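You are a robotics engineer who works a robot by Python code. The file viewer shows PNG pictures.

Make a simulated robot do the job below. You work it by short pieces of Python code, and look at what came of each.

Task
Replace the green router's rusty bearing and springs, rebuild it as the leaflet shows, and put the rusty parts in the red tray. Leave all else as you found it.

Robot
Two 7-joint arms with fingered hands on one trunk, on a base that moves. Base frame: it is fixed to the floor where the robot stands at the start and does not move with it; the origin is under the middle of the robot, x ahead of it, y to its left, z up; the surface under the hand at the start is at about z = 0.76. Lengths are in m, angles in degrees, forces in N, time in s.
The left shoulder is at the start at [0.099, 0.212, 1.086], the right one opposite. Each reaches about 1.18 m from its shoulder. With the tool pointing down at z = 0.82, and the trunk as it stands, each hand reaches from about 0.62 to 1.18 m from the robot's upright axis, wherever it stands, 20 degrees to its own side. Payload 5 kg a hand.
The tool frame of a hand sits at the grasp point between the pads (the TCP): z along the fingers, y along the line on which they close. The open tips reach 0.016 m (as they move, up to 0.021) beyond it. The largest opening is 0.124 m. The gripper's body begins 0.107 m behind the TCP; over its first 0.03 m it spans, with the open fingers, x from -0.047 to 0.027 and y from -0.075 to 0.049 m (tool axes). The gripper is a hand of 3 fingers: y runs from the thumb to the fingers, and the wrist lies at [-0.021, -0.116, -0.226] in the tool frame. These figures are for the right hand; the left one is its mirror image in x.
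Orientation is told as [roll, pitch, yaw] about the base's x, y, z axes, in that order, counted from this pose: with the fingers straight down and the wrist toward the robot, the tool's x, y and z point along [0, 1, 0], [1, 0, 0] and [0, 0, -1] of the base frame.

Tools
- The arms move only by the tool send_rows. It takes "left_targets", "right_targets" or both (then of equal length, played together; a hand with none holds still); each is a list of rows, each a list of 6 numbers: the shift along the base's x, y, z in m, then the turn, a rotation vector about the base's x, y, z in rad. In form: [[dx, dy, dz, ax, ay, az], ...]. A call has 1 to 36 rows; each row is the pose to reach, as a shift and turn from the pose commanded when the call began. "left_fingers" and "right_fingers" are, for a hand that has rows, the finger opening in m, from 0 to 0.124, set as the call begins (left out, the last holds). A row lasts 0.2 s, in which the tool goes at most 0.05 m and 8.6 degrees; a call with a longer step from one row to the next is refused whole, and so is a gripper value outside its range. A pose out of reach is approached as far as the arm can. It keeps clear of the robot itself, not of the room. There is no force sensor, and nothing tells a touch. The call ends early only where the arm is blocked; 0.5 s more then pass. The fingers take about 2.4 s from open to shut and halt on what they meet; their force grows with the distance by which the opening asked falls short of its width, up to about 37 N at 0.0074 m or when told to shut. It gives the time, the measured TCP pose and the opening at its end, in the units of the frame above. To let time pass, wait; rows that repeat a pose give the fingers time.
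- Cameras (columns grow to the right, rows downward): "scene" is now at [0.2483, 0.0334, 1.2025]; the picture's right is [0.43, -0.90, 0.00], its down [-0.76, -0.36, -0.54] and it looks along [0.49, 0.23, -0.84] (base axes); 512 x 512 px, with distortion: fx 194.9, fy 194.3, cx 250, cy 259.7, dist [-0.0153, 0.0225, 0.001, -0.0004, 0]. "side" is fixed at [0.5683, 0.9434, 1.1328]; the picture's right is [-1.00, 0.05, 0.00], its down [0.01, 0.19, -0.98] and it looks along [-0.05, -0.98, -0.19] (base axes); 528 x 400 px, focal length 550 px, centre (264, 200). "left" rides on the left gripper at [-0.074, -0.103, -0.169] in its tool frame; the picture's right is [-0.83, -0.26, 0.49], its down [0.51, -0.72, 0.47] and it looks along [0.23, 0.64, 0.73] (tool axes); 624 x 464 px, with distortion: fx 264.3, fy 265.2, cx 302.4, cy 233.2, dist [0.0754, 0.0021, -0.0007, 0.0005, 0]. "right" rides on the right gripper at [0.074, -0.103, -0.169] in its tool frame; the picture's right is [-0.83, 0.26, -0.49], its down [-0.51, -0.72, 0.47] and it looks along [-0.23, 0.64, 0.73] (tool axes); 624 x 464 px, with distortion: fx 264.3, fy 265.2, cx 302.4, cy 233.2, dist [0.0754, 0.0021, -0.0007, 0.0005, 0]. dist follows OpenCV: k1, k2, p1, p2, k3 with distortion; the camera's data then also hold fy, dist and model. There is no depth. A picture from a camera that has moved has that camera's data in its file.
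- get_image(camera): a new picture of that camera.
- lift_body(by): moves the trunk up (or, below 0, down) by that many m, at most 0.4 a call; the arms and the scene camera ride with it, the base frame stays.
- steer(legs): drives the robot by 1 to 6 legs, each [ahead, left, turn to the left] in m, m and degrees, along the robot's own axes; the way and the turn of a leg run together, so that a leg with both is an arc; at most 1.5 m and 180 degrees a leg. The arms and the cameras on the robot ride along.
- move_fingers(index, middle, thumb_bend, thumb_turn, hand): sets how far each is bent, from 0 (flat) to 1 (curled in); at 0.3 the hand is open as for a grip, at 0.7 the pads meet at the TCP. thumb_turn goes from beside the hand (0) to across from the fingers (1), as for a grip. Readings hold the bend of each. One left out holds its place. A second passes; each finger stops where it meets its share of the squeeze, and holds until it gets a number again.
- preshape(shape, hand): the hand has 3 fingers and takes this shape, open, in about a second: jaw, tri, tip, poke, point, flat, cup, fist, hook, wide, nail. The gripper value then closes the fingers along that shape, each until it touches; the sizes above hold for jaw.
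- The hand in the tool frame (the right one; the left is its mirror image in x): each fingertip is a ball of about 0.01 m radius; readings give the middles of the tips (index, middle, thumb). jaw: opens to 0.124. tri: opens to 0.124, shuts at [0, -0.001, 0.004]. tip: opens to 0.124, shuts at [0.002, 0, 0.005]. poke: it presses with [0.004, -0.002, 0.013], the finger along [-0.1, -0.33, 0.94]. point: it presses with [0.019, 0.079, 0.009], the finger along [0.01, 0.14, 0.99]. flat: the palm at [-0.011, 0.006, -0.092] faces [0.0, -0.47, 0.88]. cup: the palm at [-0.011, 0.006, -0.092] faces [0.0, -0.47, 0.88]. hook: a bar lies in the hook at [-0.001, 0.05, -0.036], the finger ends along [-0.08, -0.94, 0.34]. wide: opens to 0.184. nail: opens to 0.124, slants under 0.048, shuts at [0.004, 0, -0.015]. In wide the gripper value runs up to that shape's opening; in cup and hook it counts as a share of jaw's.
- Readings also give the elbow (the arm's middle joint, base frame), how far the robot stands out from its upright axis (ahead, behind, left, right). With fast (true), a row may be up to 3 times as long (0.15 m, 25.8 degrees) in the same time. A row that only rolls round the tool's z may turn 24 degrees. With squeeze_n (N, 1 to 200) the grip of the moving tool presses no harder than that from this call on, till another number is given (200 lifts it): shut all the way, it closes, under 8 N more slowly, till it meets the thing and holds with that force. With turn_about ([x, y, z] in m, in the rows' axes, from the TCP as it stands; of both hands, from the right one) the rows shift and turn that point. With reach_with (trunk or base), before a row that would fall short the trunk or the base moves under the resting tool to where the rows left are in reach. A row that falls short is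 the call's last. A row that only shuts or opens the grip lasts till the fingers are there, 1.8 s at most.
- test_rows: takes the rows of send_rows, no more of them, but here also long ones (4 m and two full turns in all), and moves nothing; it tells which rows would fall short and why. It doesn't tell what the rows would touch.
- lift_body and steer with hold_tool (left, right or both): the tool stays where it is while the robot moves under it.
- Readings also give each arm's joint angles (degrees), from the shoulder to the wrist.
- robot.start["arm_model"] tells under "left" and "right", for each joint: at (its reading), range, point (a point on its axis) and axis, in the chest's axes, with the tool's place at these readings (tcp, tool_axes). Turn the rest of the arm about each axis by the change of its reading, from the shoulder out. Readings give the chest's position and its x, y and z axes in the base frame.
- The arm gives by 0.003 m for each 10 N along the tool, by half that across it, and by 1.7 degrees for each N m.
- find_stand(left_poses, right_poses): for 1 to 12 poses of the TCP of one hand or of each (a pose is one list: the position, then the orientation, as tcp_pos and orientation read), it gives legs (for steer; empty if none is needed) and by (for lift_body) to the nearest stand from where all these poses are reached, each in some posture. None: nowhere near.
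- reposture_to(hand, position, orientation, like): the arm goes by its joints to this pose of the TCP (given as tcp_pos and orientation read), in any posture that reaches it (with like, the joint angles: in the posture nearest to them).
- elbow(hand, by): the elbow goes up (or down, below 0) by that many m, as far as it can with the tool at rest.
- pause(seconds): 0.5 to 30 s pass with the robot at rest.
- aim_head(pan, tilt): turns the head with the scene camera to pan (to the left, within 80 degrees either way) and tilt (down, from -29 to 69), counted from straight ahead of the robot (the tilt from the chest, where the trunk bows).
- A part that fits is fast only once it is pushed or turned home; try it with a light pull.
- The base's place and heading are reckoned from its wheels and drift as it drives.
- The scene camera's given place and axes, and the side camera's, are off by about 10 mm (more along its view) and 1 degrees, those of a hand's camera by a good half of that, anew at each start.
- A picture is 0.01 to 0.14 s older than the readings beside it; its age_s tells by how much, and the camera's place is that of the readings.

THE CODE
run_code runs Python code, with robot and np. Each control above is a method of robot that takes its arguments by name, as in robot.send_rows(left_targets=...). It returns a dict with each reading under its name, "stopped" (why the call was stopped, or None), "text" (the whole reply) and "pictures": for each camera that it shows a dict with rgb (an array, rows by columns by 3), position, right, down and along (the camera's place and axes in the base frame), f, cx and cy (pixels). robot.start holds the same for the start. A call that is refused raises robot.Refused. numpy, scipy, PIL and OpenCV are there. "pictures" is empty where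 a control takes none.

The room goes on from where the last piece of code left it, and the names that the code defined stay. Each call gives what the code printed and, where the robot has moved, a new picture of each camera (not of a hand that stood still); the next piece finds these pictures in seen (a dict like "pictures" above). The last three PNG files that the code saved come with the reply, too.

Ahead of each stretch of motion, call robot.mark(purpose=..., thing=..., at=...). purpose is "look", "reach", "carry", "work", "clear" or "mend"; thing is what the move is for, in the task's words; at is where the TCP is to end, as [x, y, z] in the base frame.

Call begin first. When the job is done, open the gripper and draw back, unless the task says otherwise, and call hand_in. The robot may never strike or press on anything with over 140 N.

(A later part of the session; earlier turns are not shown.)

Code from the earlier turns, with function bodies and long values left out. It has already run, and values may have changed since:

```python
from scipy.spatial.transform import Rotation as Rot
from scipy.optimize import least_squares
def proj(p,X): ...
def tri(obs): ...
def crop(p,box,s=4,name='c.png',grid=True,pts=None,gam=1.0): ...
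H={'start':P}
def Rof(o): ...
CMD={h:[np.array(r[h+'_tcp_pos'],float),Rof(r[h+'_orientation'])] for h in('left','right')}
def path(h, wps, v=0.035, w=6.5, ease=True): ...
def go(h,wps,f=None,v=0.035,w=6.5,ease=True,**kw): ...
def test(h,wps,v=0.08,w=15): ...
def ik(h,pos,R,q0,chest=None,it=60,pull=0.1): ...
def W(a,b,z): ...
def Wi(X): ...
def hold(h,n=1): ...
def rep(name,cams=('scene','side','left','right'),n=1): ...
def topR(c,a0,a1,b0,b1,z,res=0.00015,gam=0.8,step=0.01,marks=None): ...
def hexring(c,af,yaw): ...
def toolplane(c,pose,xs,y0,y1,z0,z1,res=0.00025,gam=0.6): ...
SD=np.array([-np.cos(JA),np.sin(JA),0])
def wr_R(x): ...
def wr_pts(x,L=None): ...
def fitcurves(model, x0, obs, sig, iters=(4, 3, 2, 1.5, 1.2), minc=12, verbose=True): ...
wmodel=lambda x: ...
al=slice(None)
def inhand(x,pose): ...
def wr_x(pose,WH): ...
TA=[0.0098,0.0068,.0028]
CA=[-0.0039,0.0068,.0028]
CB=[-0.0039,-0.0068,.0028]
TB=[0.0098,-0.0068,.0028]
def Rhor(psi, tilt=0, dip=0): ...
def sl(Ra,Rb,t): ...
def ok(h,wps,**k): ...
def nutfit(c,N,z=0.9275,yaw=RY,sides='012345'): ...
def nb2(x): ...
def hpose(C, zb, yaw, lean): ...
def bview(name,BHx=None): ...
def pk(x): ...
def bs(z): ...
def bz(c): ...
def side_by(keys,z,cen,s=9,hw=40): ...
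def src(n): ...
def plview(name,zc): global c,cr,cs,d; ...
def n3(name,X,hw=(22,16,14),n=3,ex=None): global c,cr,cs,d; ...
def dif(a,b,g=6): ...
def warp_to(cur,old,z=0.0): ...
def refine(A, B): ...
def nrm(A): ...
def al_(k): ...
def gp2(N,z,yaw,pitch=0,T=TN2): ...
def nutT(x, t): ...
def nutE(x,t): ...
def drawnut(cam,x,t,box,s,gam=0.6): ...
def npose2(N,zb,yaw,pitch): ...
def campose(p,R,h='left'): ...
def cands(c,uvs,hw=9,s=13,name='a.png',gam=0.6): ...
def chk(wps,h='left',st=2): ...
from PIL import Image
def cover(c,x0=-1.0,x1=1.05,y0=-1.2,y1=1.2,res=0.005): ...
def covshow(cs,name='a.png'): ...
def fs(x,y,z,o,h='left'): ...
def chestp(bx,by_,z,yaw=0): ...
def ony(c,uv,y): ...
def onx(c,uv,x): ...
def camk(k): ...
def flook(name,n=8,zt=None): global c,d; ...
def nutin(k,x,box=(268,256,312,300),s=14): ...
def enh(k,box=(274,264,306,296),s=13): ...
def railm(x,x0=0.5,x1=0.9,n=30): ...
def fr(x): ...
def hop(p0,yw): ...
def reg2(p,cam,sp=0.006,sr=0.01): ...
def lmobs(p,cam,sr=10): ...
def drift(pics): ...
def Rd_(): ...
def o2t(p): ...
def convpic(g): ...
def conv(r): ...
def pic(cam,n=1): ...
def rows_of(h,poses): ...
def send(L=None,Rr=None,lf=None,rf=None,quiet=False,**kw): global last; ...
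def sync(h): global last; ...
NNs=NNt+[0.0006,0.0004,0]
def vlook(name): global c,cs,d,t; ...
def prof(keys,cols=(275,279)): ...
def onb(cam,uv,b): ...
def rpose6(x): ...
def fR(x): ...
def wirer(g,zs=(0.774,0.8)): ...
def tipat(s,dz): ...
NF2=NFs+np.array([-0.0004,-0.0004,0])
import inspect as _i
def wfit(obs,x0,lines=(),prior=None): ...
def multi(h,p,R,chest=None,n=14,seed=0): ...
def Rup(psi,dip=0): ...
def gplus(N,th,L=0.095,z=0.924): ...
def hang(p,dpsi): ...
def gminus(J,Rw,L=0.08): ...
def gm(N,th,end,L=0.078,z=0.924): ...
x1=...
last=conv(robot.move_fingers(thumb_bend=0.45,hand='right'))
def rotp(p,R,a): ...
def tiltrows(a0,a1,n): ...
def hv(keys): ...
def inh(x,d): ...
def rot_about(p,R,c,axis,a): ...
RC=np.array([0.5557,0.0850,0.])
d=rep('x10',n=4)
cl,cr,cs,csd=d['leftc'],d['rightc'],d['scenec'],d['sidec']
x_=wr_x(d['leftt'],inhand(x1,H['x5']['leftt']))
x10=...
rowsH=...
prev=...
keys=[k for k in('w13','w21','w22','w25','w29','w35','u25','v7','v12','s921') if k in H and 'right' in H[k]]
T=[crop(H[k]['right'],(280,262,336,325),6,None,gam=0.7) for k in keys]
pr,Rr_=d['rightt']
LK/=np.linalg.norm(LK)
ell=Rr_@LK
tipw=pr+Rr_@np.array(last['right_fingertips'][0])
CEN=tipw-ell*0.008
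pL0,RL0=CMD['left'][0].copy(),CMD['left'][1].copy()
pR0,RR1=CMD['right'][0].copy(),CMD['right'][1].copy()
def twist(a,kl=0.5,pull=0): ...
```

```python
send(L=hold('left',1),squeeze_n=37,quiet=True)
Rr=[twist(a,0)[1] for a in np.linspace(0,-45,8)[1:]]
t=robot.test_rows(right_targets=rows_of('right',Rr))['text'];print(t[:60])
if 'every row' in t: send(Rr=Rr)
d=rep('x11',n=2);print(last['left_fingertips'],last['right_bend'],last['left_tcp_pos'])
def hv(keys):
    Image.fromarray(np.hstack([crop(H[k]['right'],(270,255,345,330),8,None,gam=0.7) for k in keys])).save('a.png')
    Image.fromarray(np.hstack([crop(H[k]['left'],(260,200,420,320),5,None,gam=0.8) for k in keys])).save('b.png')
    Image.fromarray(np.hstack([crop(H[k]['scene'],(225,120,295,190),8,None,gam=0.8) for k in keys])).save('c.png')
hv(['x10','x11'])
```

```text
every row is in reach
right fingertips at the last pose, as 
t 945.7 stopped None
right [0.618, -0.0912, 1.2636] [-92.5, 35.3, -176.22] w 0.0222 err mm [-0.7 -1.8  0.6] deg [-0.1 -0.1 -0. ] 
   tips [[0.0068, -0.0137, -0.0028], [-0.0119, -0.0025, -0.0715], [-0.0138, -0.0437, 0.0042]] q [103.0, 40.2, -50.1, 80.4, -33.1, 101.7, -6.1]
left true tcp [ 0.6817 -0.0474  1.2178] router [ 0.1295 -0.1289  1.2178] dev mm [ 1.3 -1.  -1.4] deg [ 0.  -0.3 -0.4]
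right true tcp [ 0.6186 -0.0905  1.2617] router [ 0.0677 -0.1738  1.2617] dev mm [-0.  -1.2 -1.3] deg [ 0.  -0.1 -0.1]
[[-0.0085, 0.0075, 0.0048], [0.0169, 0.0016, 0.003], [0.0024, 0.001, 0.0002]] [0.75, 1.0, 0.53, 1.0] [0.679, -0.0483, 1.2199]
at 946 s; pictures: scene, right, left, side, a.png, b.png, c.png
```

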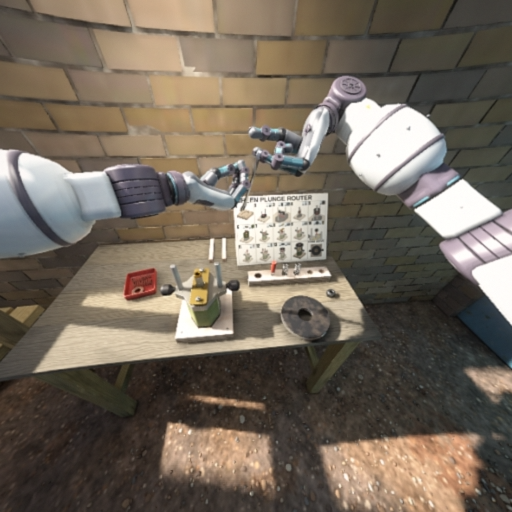

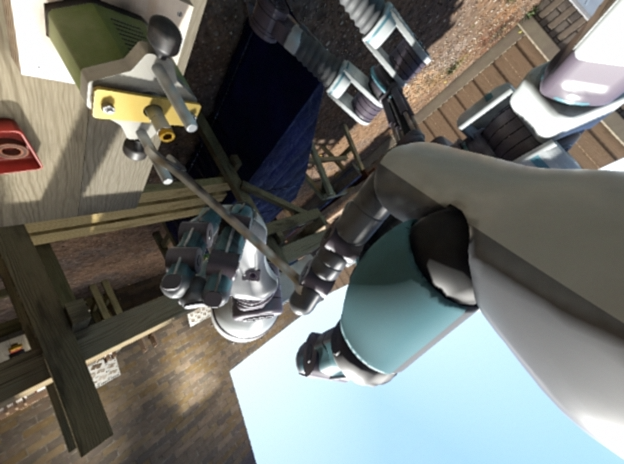

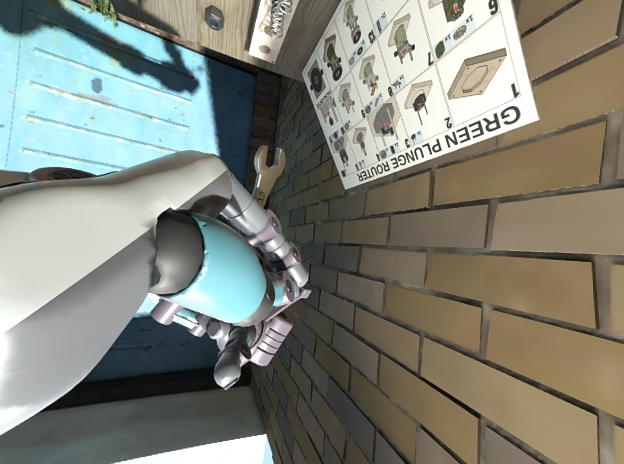

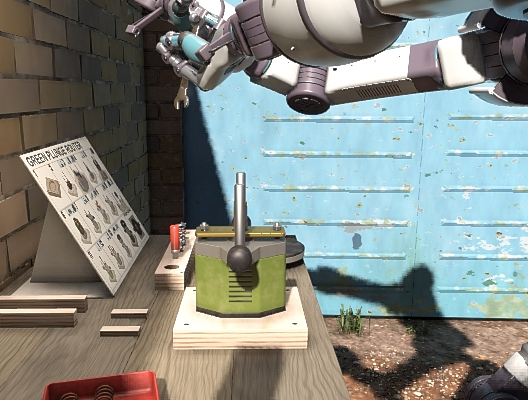

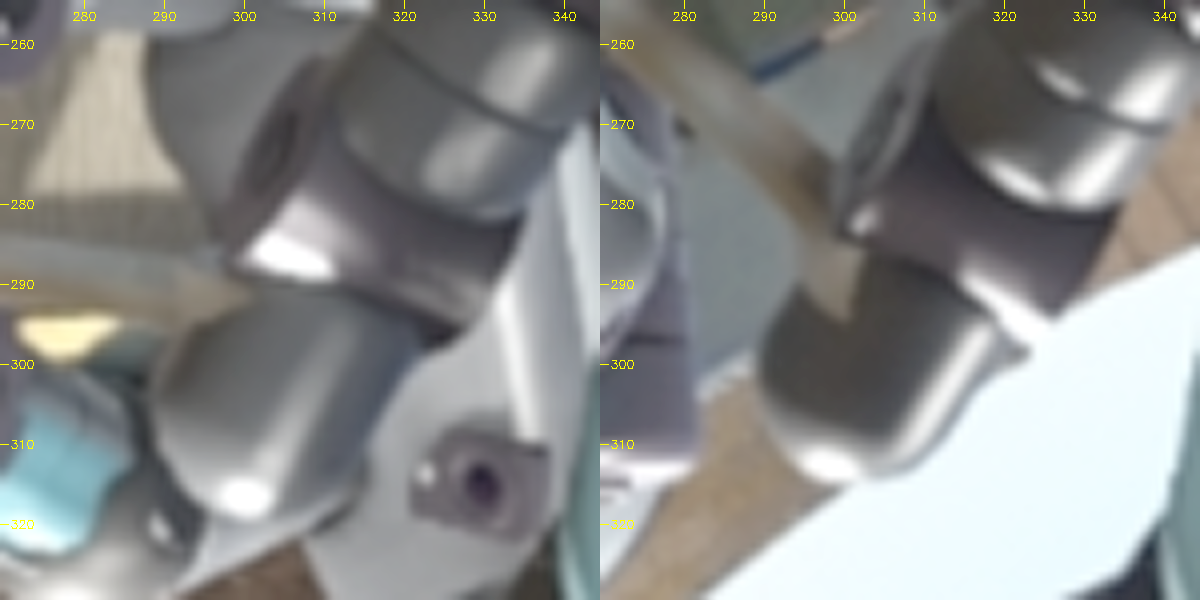

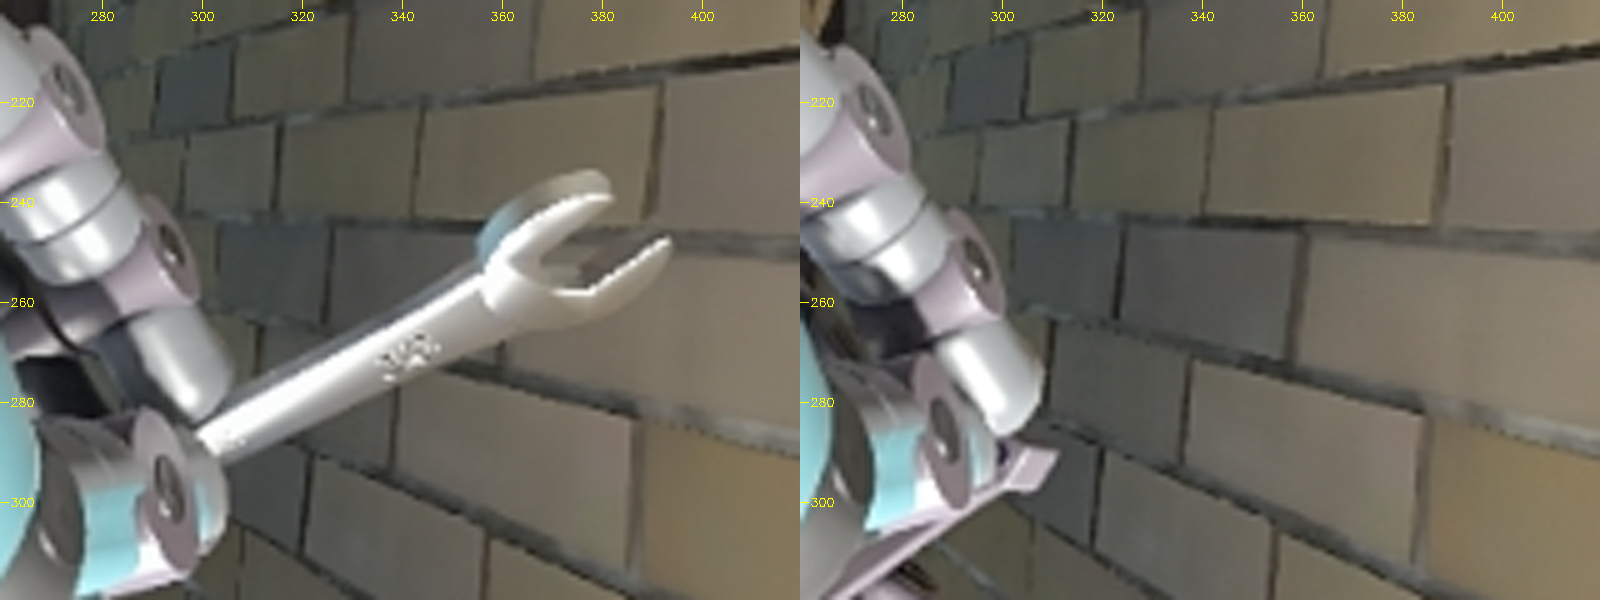

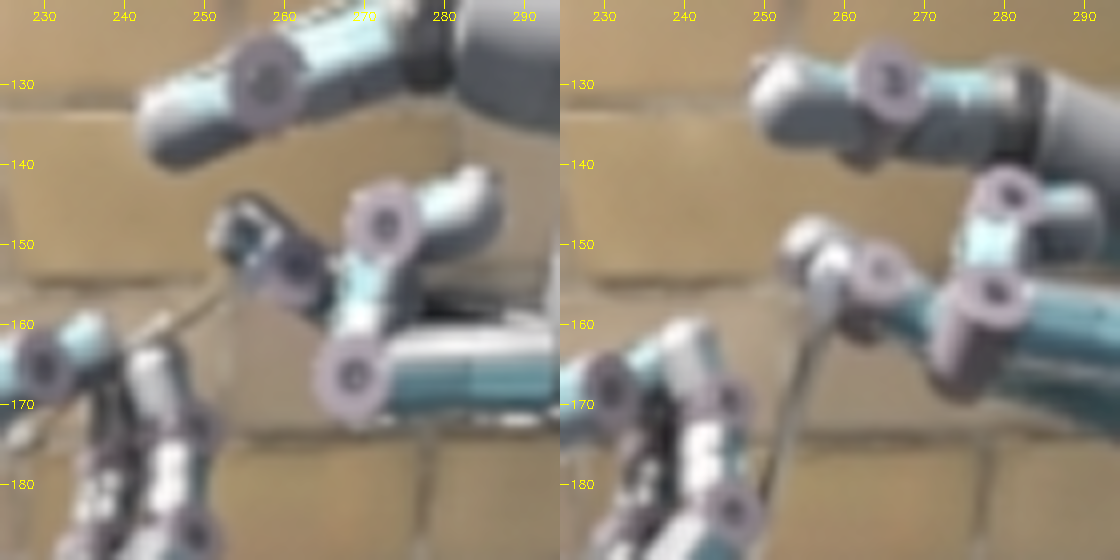

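```python
d=rep('x11',n=3);cl,cr,cs,csd=d['leftc'],d['rightc'],d['scenec'],d['sidec']
J,res=tri([(cl,(269,160)),(csd,(181.5,103)),(cr,(144,141))]);print(J,res)
pr,Rr_=d['rightt'];tipw=pr+Rr_@np.array(last['right_fingertips'][0]);Rg=tipw-Rr_@LK*0.007
u=(J-Rg);print(np.linalg.norm(u));u/=np.linalg.norm(u)
x_=np.r_[J,np.degrees(np.arctan2(u[1],u[0]))+16,np.degrees(-np.arcsin(u[2])),0]
s=least_squares(lambda r:wr_R(np.r_[x_[:5],r])[:,2]-Rr_@LK,[0.]);x_[5]=s.x[0]
x11=fitcurves(wmodel,x_,[(c,k,al) for c in(cl,csd) for k in('oA','oB','jA','jB')]+[(cr,k,al) for k in('sA','sB')],[.002,.002,.002,3,3,15],iters=(2.5,2,1.5),minc=8);print(x11);inh(x11,d)
a=crop(cl,(240,135,300,215),7,None,gam=0.8,pts=proj(cl,wr_pts(x11)));b=crop(csd,(160,75,200,115),14,None,gam=0.8,pts=proj(csd,wr_pts(x11)))
Image.fromarray(np.hstack([a,b])).save('a.png')
crop(cr,(120,115,340,330),4,'b.png',gam=0.7,pts=proj(cr,wr_pts(x11)))
Image.fromarray(toolplane(cs,d['rightt'],0.005,-0.07,0.08,-0.12,0.03,gam=0.8)).save('c.png')
```

```text
left true tcp [ 0.6817 -0.0474  1.2178] router [ 0.1295 -0.1289  1.2178] dev mm [ 1.3 -1.  -1.4] deg [ 0.  -0.3 -0.4]
right true tcp [ 0.6186 -0.0905  1.2617] router [ 0.0677 -0.1738  1.2617] dev mm [-0.  -1.2 -1.3] deg [ 0.  -0.1 -0.1]
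[ 0.6635 -0.0735  1.1122] [array([3.3, 0.7]), array([-2.6,  2. ]), array([13.7,  3.1])]
0.15410199614585146
fit n [3, 16, 0, 10, 10, 10, 0, 10, 12, 24] med px 0.83
[  0.6628  -0.072    1.1119  52.3173  75.6448 -13.7351]
left ring [0.0791 0.0082 0.0048] mid [ 0.0214  0.052  -0.0182] n [-0.63 -0.76  0.14] u [-0.76  0.58 -0.3 ]
right ring [ 0.0097 -0.0095 -0.0051] mid [0.0794 0.02   0.0019] n [ 0.22 -0.68  0.7 ] u [0.92 0.39 0.09]
at 946 s; pictures: a.png, b.png, c.png
```

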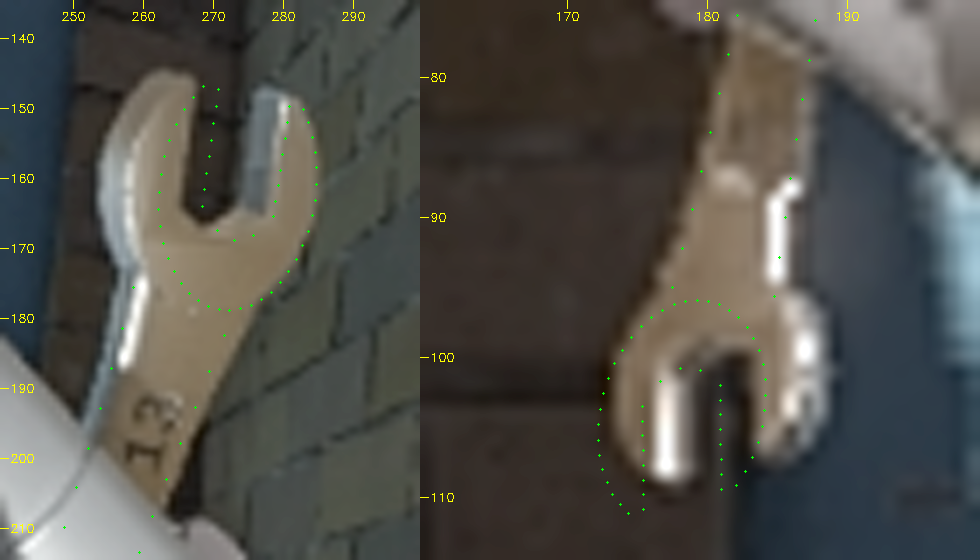

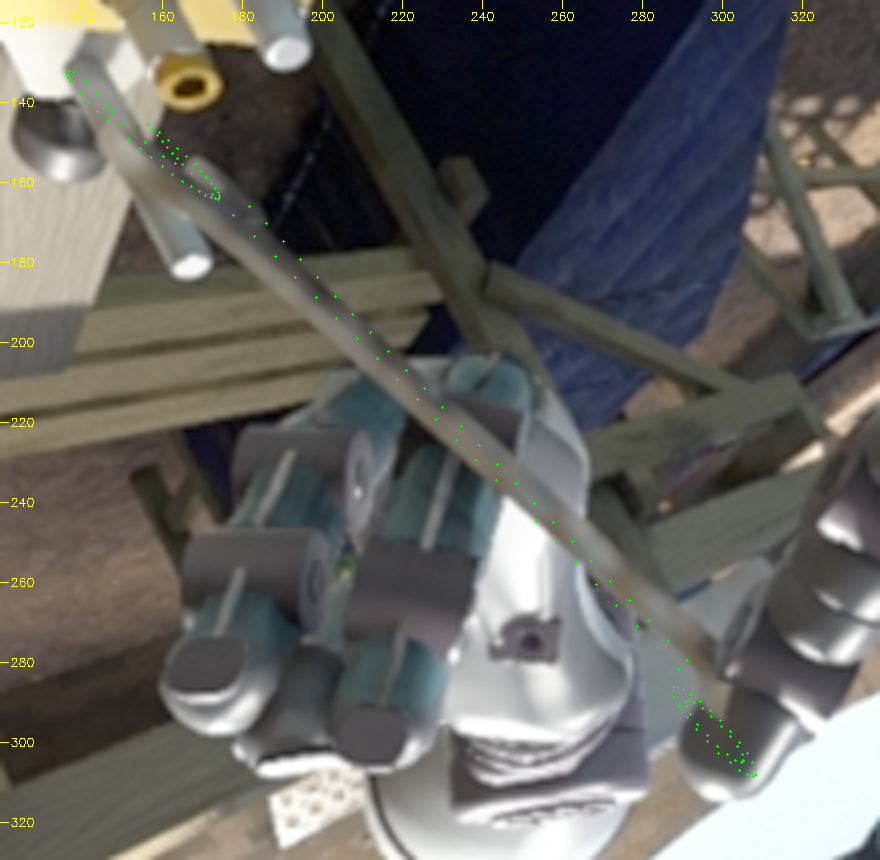

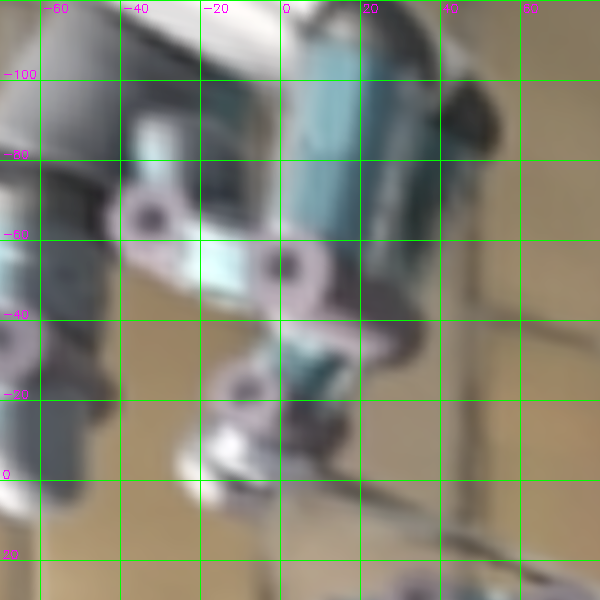

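```python
pl,Rl=CMD['left']
LCOL=W(0,0.06,0);print(LCOL)
OB2=(np.r_[LCOL[:2],1.04]+[0,0.01,0],Rof([-8,0,-10]))
wL=[(pl-Rl[:,2]*0.06-Rl[:,1]*0.02,Rl),(np.array([0.62,0.09,1.17]),sl(Rl,OB2[1],0.45)),(OB2[0]+[0.01,0,0.05],sl(Rl,OB2[1],0.9)),OB2]
print(np.degrees(Rot.from_matrix(OB2[1]@Rl.T).as_rotvec()))
print(test('left',wL));chk(wL,st=3)
q=np.array(last['left_joint angles'])
for p,R in path('left',wL,0.04,8): q,e,m,pts=ik('left',p,R,q,it=30)
print(q.round(0),e)
RW=(np.array([0.54,-0.17,1.16]),Rhor(92,0,-5))
print(test('right',[RW]))
```

```text
[0.5573 0.145  0.    ]
[-109.0814  106.3917   93.0789]
every row is in reach
left fingertips at the last pose, as now bent (base frame): [[0.564, 0.142, 1.037], [0.561, 0.169, 1.035], [0.559, 0.155, 1.04]]
[0.64 0.01 1.21] 0.0 7 elbow [0.27 0.59 1.24] wrist [0.45 0.19 1.22]
[0.63 0.04 1.19] 0.0 10 elbow [0.28 0.59 1.27] wrist [0.41 0.17 1.22]
[0.62 0.08 1.18] 0.0 8 elbow [0.28 0.58 1.31] wrist [0.39 0.15 1.24]
[0.61 0.1  1.15] 0.0 8 elbow [0.28 0.57 1.34] wrist [0.39 0.15 1.27]
[0.59 0.13 1.12] 0.0 10 elbow [0.27 0.58 1.35] wrist [0.4  0.16 1.29]
[0.57 0.15 1.09] 0.0 14 elbow [0.24 0.6  1.35] wrist [0.43 0.2  1.3 ]
[0.56 0.15 1.04] 0.0 16 elbow [0.23 0.61 1.33] wrist [0.45 0.23 1.26]
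[-29. 124.  56. 128.  68. -51.  72.] 3.2126928355971464e-16
every row is in reach
right fingertips at the last pose, as now bent (base frame): [[0.545, -0.176, 1.174], [0.528, -0.243, 1.157], [0.524, -0.172, 1.204]]
at 946 s; pictures: scene, side
```

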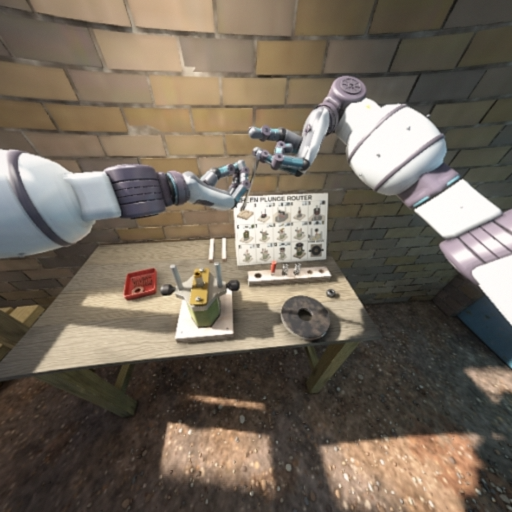

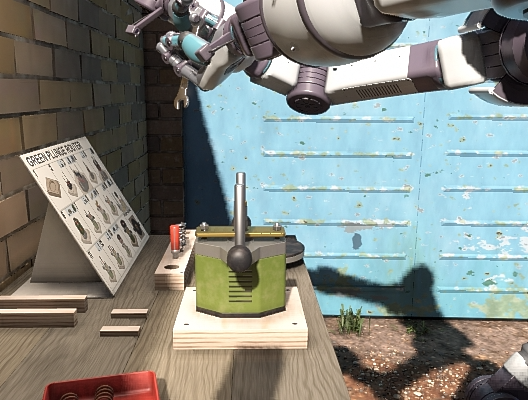

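```python
RW=(np.array([0.55,-0.16,1.19]),Rhor(88,0,-5))
robot.mark(purpose='carry',thing='wrench',at=[float(v) for v in RW[0]])
Lp=path('left',wL[:1],v=0.02);Rp=hold('right',2)+path('right',[RW],v=0.03,w=7)
send(L=Lp,Rr=Rp,lf=0.03)
last=conv(robot.move_fingers(index=0.86,hand='right'));print(last['right_bend'],last['right_fingertips'])
d=rep('x12',n=2);cl,cr,cs,csd=d['leftc'],d['rightc'],d['scenec'],d['sidec']
Image.fromarray(toolplane(cs,d['rightt'],0.005,-0.07,0.08,-0.12,0.03,gam=0.8)).save('c.png')
```

```text
t 948.9 stopped None
left [0.6361, -0.0003, 1.2115] [123.5, 46.4, -100.82] w 0.0296 err mm [-1.8 -0.1  0.6] deg [ 0.1 -0.1 -0.5] 
   tips [[-0.0087, 0.0248, 0.005], [0.0166, 0.0255, 0.005], [-0.0004, -0.0257, 0.0043]] q [-57.8, 124.3, 84.4, 125.3, 24.5, -11.3, -77.4]
right [0.5494, -0.1616, 1.1878] [177.5, 84.9, 85.38] w 0.0216 err mm [-0.6 -1.6 -2.2] deg [ 0.1 -0.2 -0.1] 
   tips [[0.0068, -0.0137, -0.0028], [-0.0119, -0.0025, -0.0715], [-0.0138, -0.0437, 0.0042]] q [81.5, 65.2, -37.5, 113.4, -55.4, 70.7, -46.1]
[0.75, 1.0, 0.53, 1.0] [[0.0072, -0.0107, -0.0016], [-0.0119, -0.0025, -0.0715], [-0.0138, -0.0437, 0.0042]]
left true tcp [0.6381 0.0007 1.2114] router [ 0.0847 -0.082   1.2114] dev mm [0.2 0.9 0.5] deg [-0.  -0.2 -0.3]
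right true tcp [ 0.5497 -0.1615  1.1877] router [ 0.0007 -0.2465  1.1877] dev mm [-0.3 -1.5 -2.3] deg [ 0.1 -0.2 -0.1]
at 950 s; pictures: scene, right, left, side, c.png
```

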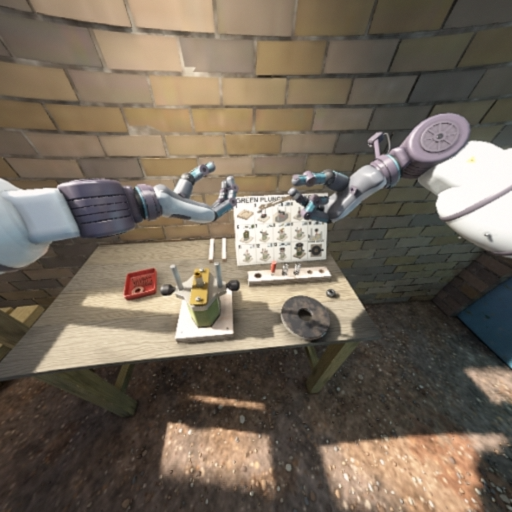

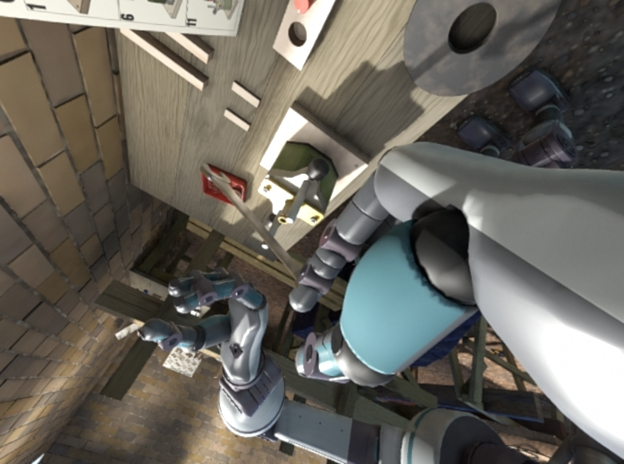

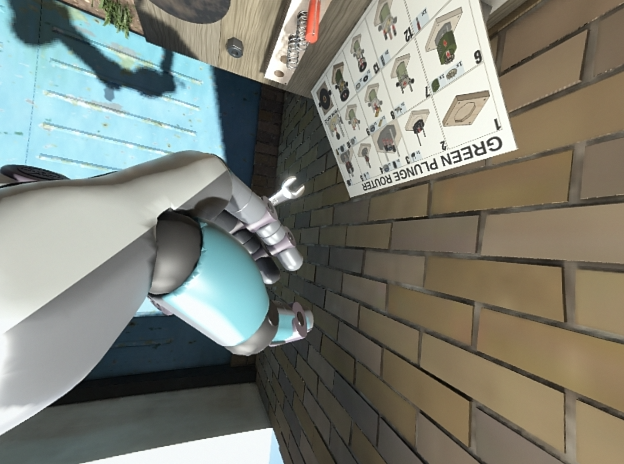

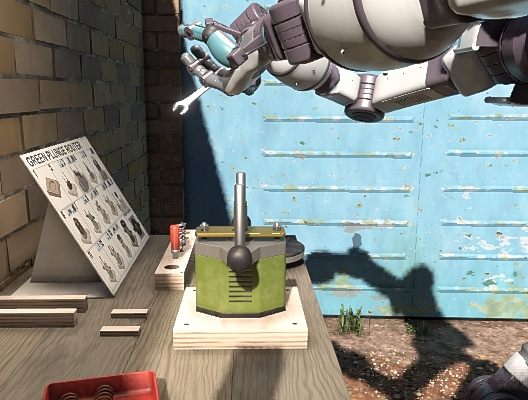

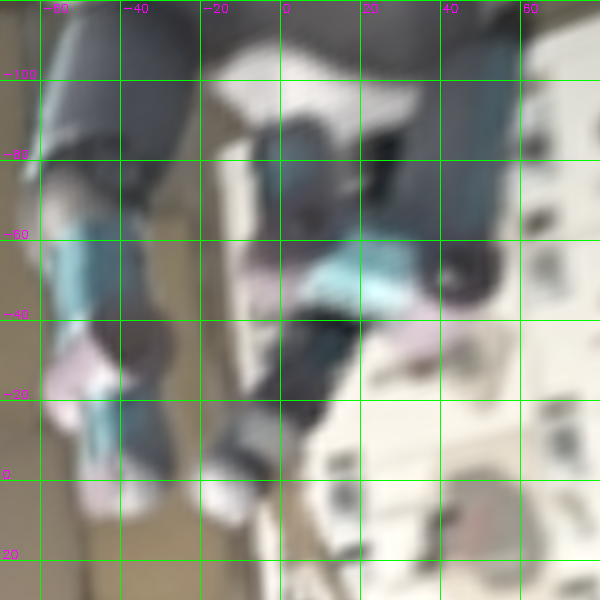

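```python
send(Rr=hold('right',1),squeeze_n=200,quiet=True);print(last['right_bend'],last['right_fingertips'])
last=conv(robot.move_fingers(index=0.86,hand='right'));print(last['right_bend'],last['right_fingertips'],last['text'][-400:])
d=rep('x13',n=2);cl,cr,cs,csd=d['leftc'],d['rightc'],d['scenec'],d['sidec']
Image.fromarray(np.hstack([crop(H[k]['right'],(180,140,360,340),4,None,gam=0.7) for k in('x12','x13')])).save('a.png')
```

```text
[0.75, 1.0, 0.53, 1.0] [[0.0072, -0.0107, -0.0016], [-0.0119, -0.0025, -0.0715], [-0.0139, -0.0414, 0.0035]]
[0.71, 1.0, 0.55, 1.0] [[0.0124, 0.0091, 0.0043], [-0.0119, -0.0025, -0.0715], [-0.0132, -0.0399, 0.004]] 004]]
right_joint angles: [81.6, 65.2, -37.5, 113.4, -55.4, 70.7, -46.0]
right_elbow: [0.1804, -0.6342, 1.118]
trunk travel left (down, up): [-0.422, 0.141]
robot x, y, heading: [-0.0878, 0.0023, -0.0]
stands out: [0.751, 0.263, 0.665, 0.731]
chest position: [-0.0334, 0.0026, 1.2369]
chest axes: [[0.8822, 0.0029, -0.4709], [-0.0033, 1.0, 0.0], [0.4709, 0.0016, 0.8822]]
head pan, tilt: [-7.9, 42.0]
left true tcp [0.6381 0.0007 1.2114] router [ 0.0847 -0.082   1.2114] dev mm [0.3 0.9 0.5] deg [-0.  -0.2 -0.3]
right true tcp [ 0.5497 -0.1616  1.1878] router [ 0.0007 -0.2467  1.1878] dev mm [-0.3 -1.6 -2.2] deg [ 0.1 -0.2 -0.1]
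at 953 s; pictures: scene, right, side, a.png
```

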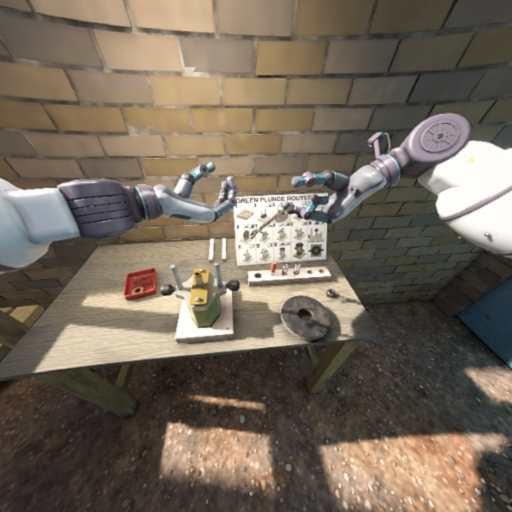

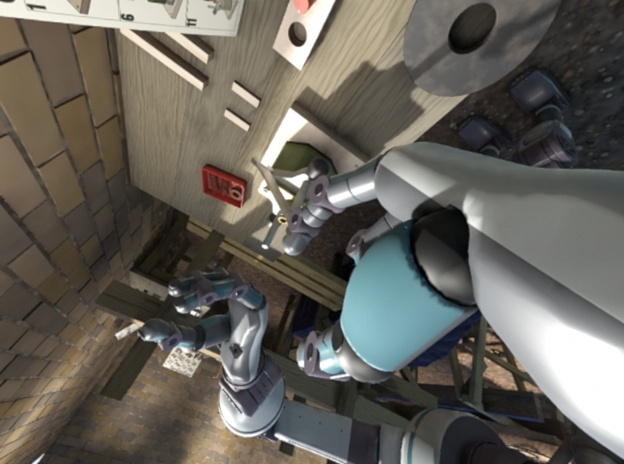

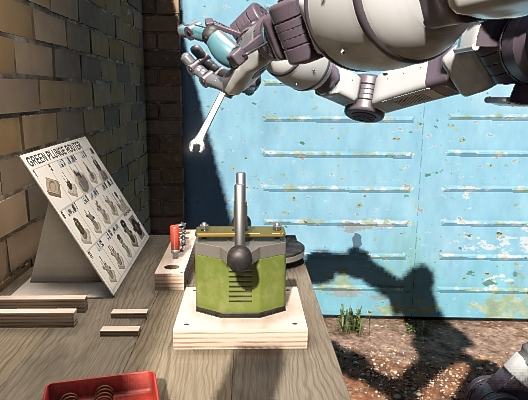

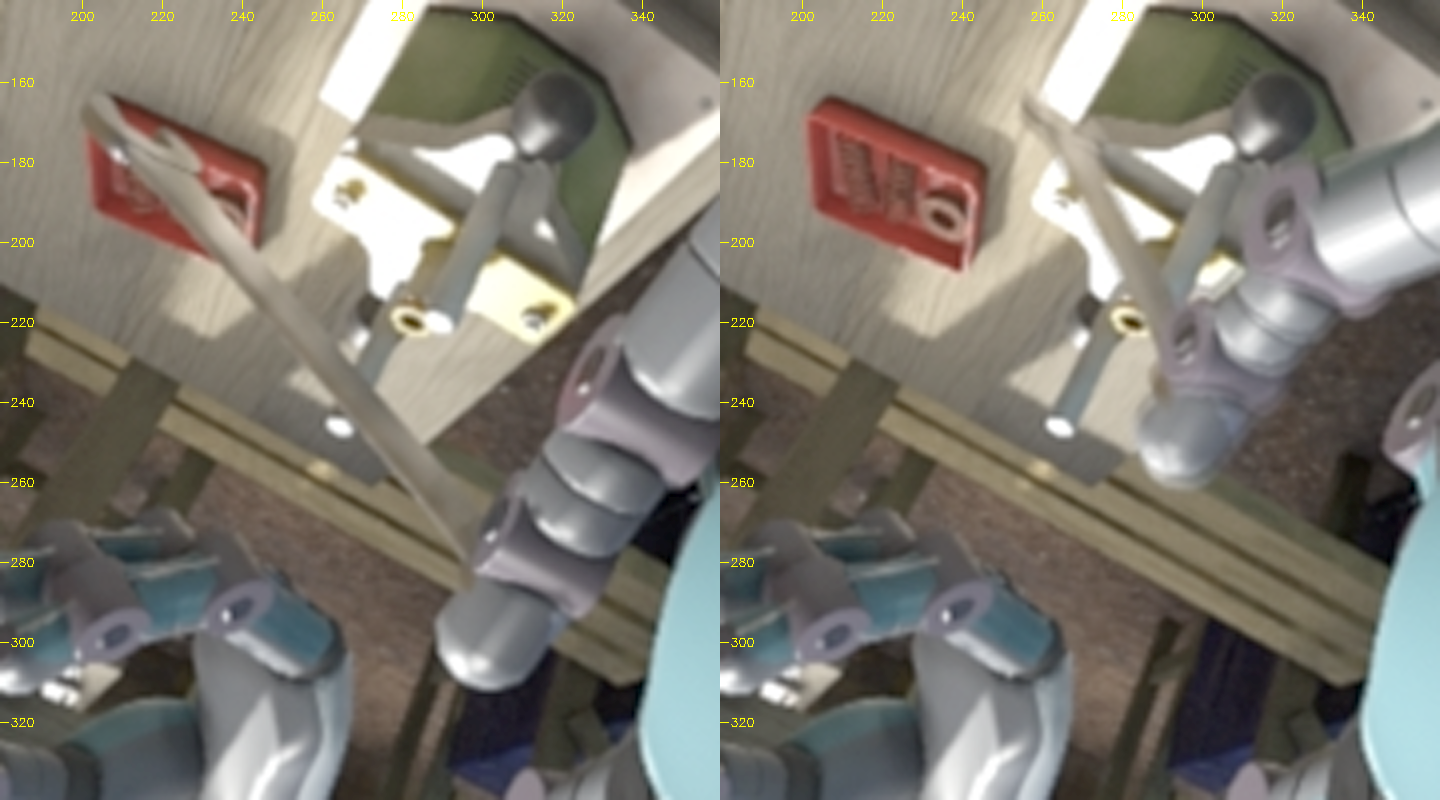

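```python
last=conv(robot.preshape(shape='hook',hand='right'));print(last['right_bend'],last['right_fingertips'])
robot.mark(purpose='reach',thing='green router',at=[float(v) for v in OB2[0]])
wL2=wL[1:]
if ok('left',wL2): go('left',wL2,v=0.035,w=8)
print(last['right_bend'],last['right_fingertips'])
d=rep('x14',n=2);cl,cr,cs,csd=d['leftc'],d['rightc'],d['scenec'],d['sidec']
Image.fromarray(toolplane(cs,d['rightt'],0.005,-0.07,0.11,-0.14,0.06,res=0.0003,gam=0.8)).save('c.png')
```

```text
[0.55, 0.49, 0.78, 0.13] [[0.0125, 0.0453, -0.0192], [-0.0156, 0.0494, -0.0114], [0.0604, 0.0606, -0.0514]]
t 963.0 stopped None
left [0.5564, 0.1547, 1.0401] [-7.7, -0.2, -10.02] w 0.0296 err mm [-0.9 -0.3  0.1] deg [ 0.3 -0.2 -0. ] 
   tips [[-0.0087, 0.0248, 0.005], [0.0166, 0.0255, 0.005], [-0.0004, -0.0257, 0.0043]] q [-47.4, 119.5, 77.9, 128.0, 65.7, -61.3, 67.4]
[0.59, 0.52, 0.34, 0.13] [[0.0115, 0.0422, -0.02], [-0.0148, 0.0464, -0.0122], [0.0624, 0.0591, -0.0517]]
left true tcp [0.5573 0.1546 1.0398] router [-0.0003  0.0696  1.0398] dev mm [ 0.  -0.4 -0.2] deg [ 0.4 -0.4  0.1]
right true tcp [ 0.5494 -0.1612  1.1888] router [ 0.0003 -0.2463  1.1888] dev mm [-0.6 -1.2 -1.2] deg [ 0.1 -0.3 -0.2]
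at 963 s; pictures: scene, right, left, side, c.png
```

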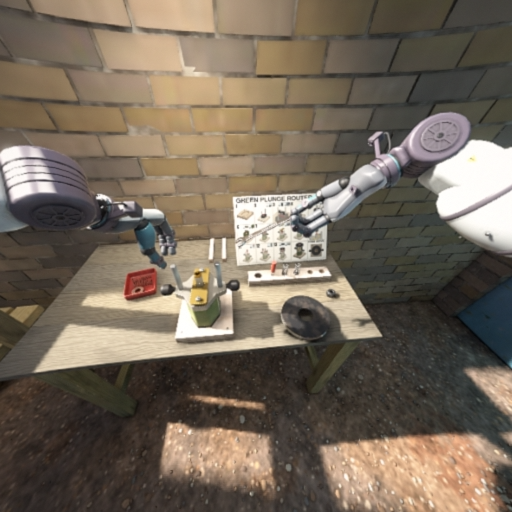

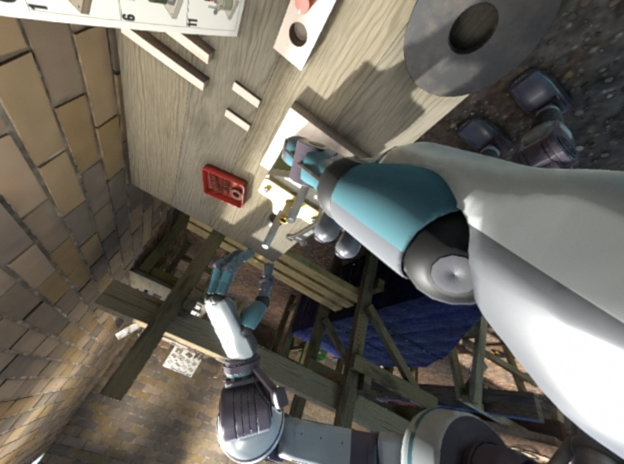

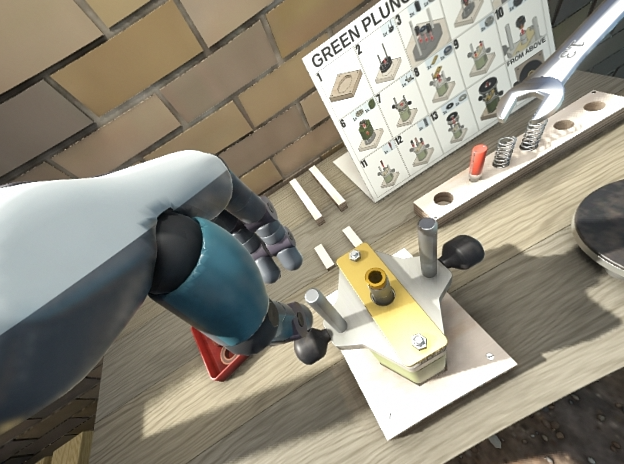

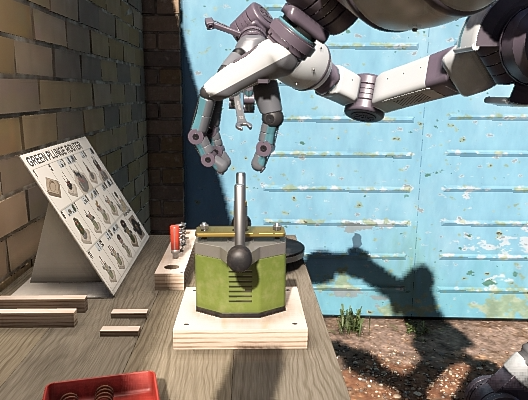

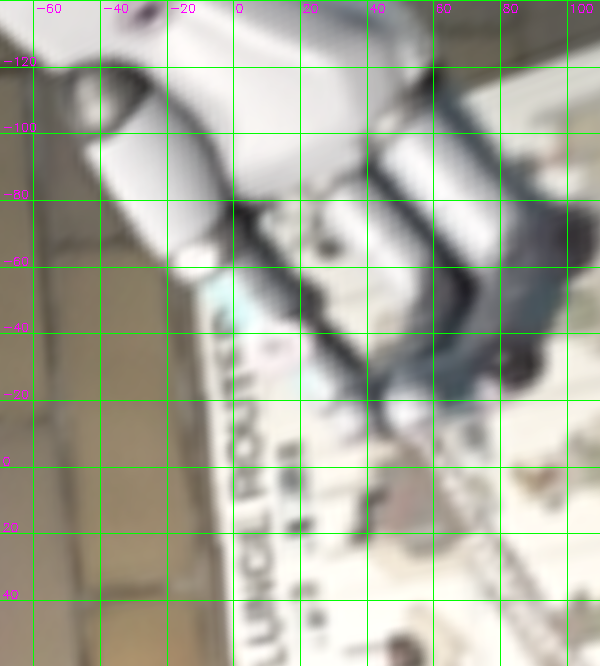

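```python
d=rep('x14',n=4);cl,cr,cs,csd=d['leftc'],d['rightc'],d['scenec'],d['sidec']
a=crop(cl,(485,55,585,135),8,None,gam=1.1);b=crop(csd,(225,100,265,140),16,None,gam=0.8)
Image.fromarray(np.hstack([a,b])).save('a.png')
a=crop(cr,(280,215,330,255),14,None,gam=0.8);b=crop(cs,(230,200,310,256),10,None,gam=1.5)
Image.fromarray(np.hstack([a,b])).save('b.png')
def nuts(c,name='c.png',g=1.5):
    a=topR(c,-0.073,-0.043,-0.015,0.015,0.9275,res=0.00005,gam=g,step=0.005);b=topR(c,0.043,0.073,-0.015,0.015,0.9275,res=0.00005,gam=g,step=0.005)
    Image.fromarray(np.hstack([a[:598],b[:598]])).save(name)
nuts(cl)
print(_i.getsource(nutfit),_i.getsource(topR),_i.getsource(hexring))
```

```text
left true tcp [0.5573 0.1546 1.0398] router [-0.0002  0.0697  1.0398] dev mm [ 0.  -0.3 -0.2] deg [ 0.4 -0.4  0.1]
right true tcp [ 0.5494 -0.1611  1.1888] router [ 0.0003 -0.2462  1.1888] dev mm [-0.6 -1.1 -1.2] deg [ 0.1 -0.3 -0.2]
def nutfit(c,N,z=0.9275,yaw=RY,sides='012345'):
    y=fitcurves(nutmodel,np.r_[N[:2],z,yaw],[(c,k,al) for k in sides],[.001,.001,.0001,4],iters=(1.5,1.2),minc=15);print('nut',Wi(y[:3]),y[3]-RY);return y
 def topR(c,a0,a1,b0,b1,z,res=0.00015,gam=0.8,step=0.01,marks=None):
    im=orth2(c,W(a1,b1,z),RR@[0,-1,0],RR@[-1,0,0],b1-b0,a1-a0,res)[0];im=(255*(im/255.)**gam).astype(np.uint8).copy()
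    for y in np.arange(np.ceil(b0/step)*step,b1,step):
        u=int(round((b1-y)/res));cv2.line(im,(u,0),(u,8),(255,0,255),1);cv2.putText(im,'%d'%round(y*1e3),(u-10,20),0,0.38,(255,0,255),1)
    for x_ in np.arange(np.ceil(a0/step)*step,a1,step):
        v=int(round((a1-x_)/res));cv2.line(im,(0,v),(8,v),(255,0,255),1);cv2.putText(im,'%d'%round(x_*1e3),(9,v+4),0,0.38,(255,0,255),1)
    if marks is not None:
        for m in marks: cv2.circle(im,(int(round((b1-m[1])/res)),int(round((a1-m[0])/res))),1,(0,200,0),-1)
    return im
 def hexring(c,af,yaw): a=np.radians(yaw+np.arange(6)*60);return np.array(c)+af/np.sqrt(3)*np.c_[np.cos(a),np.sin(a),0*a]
at 963 s; pictures: a.png, b.png, c.png
```

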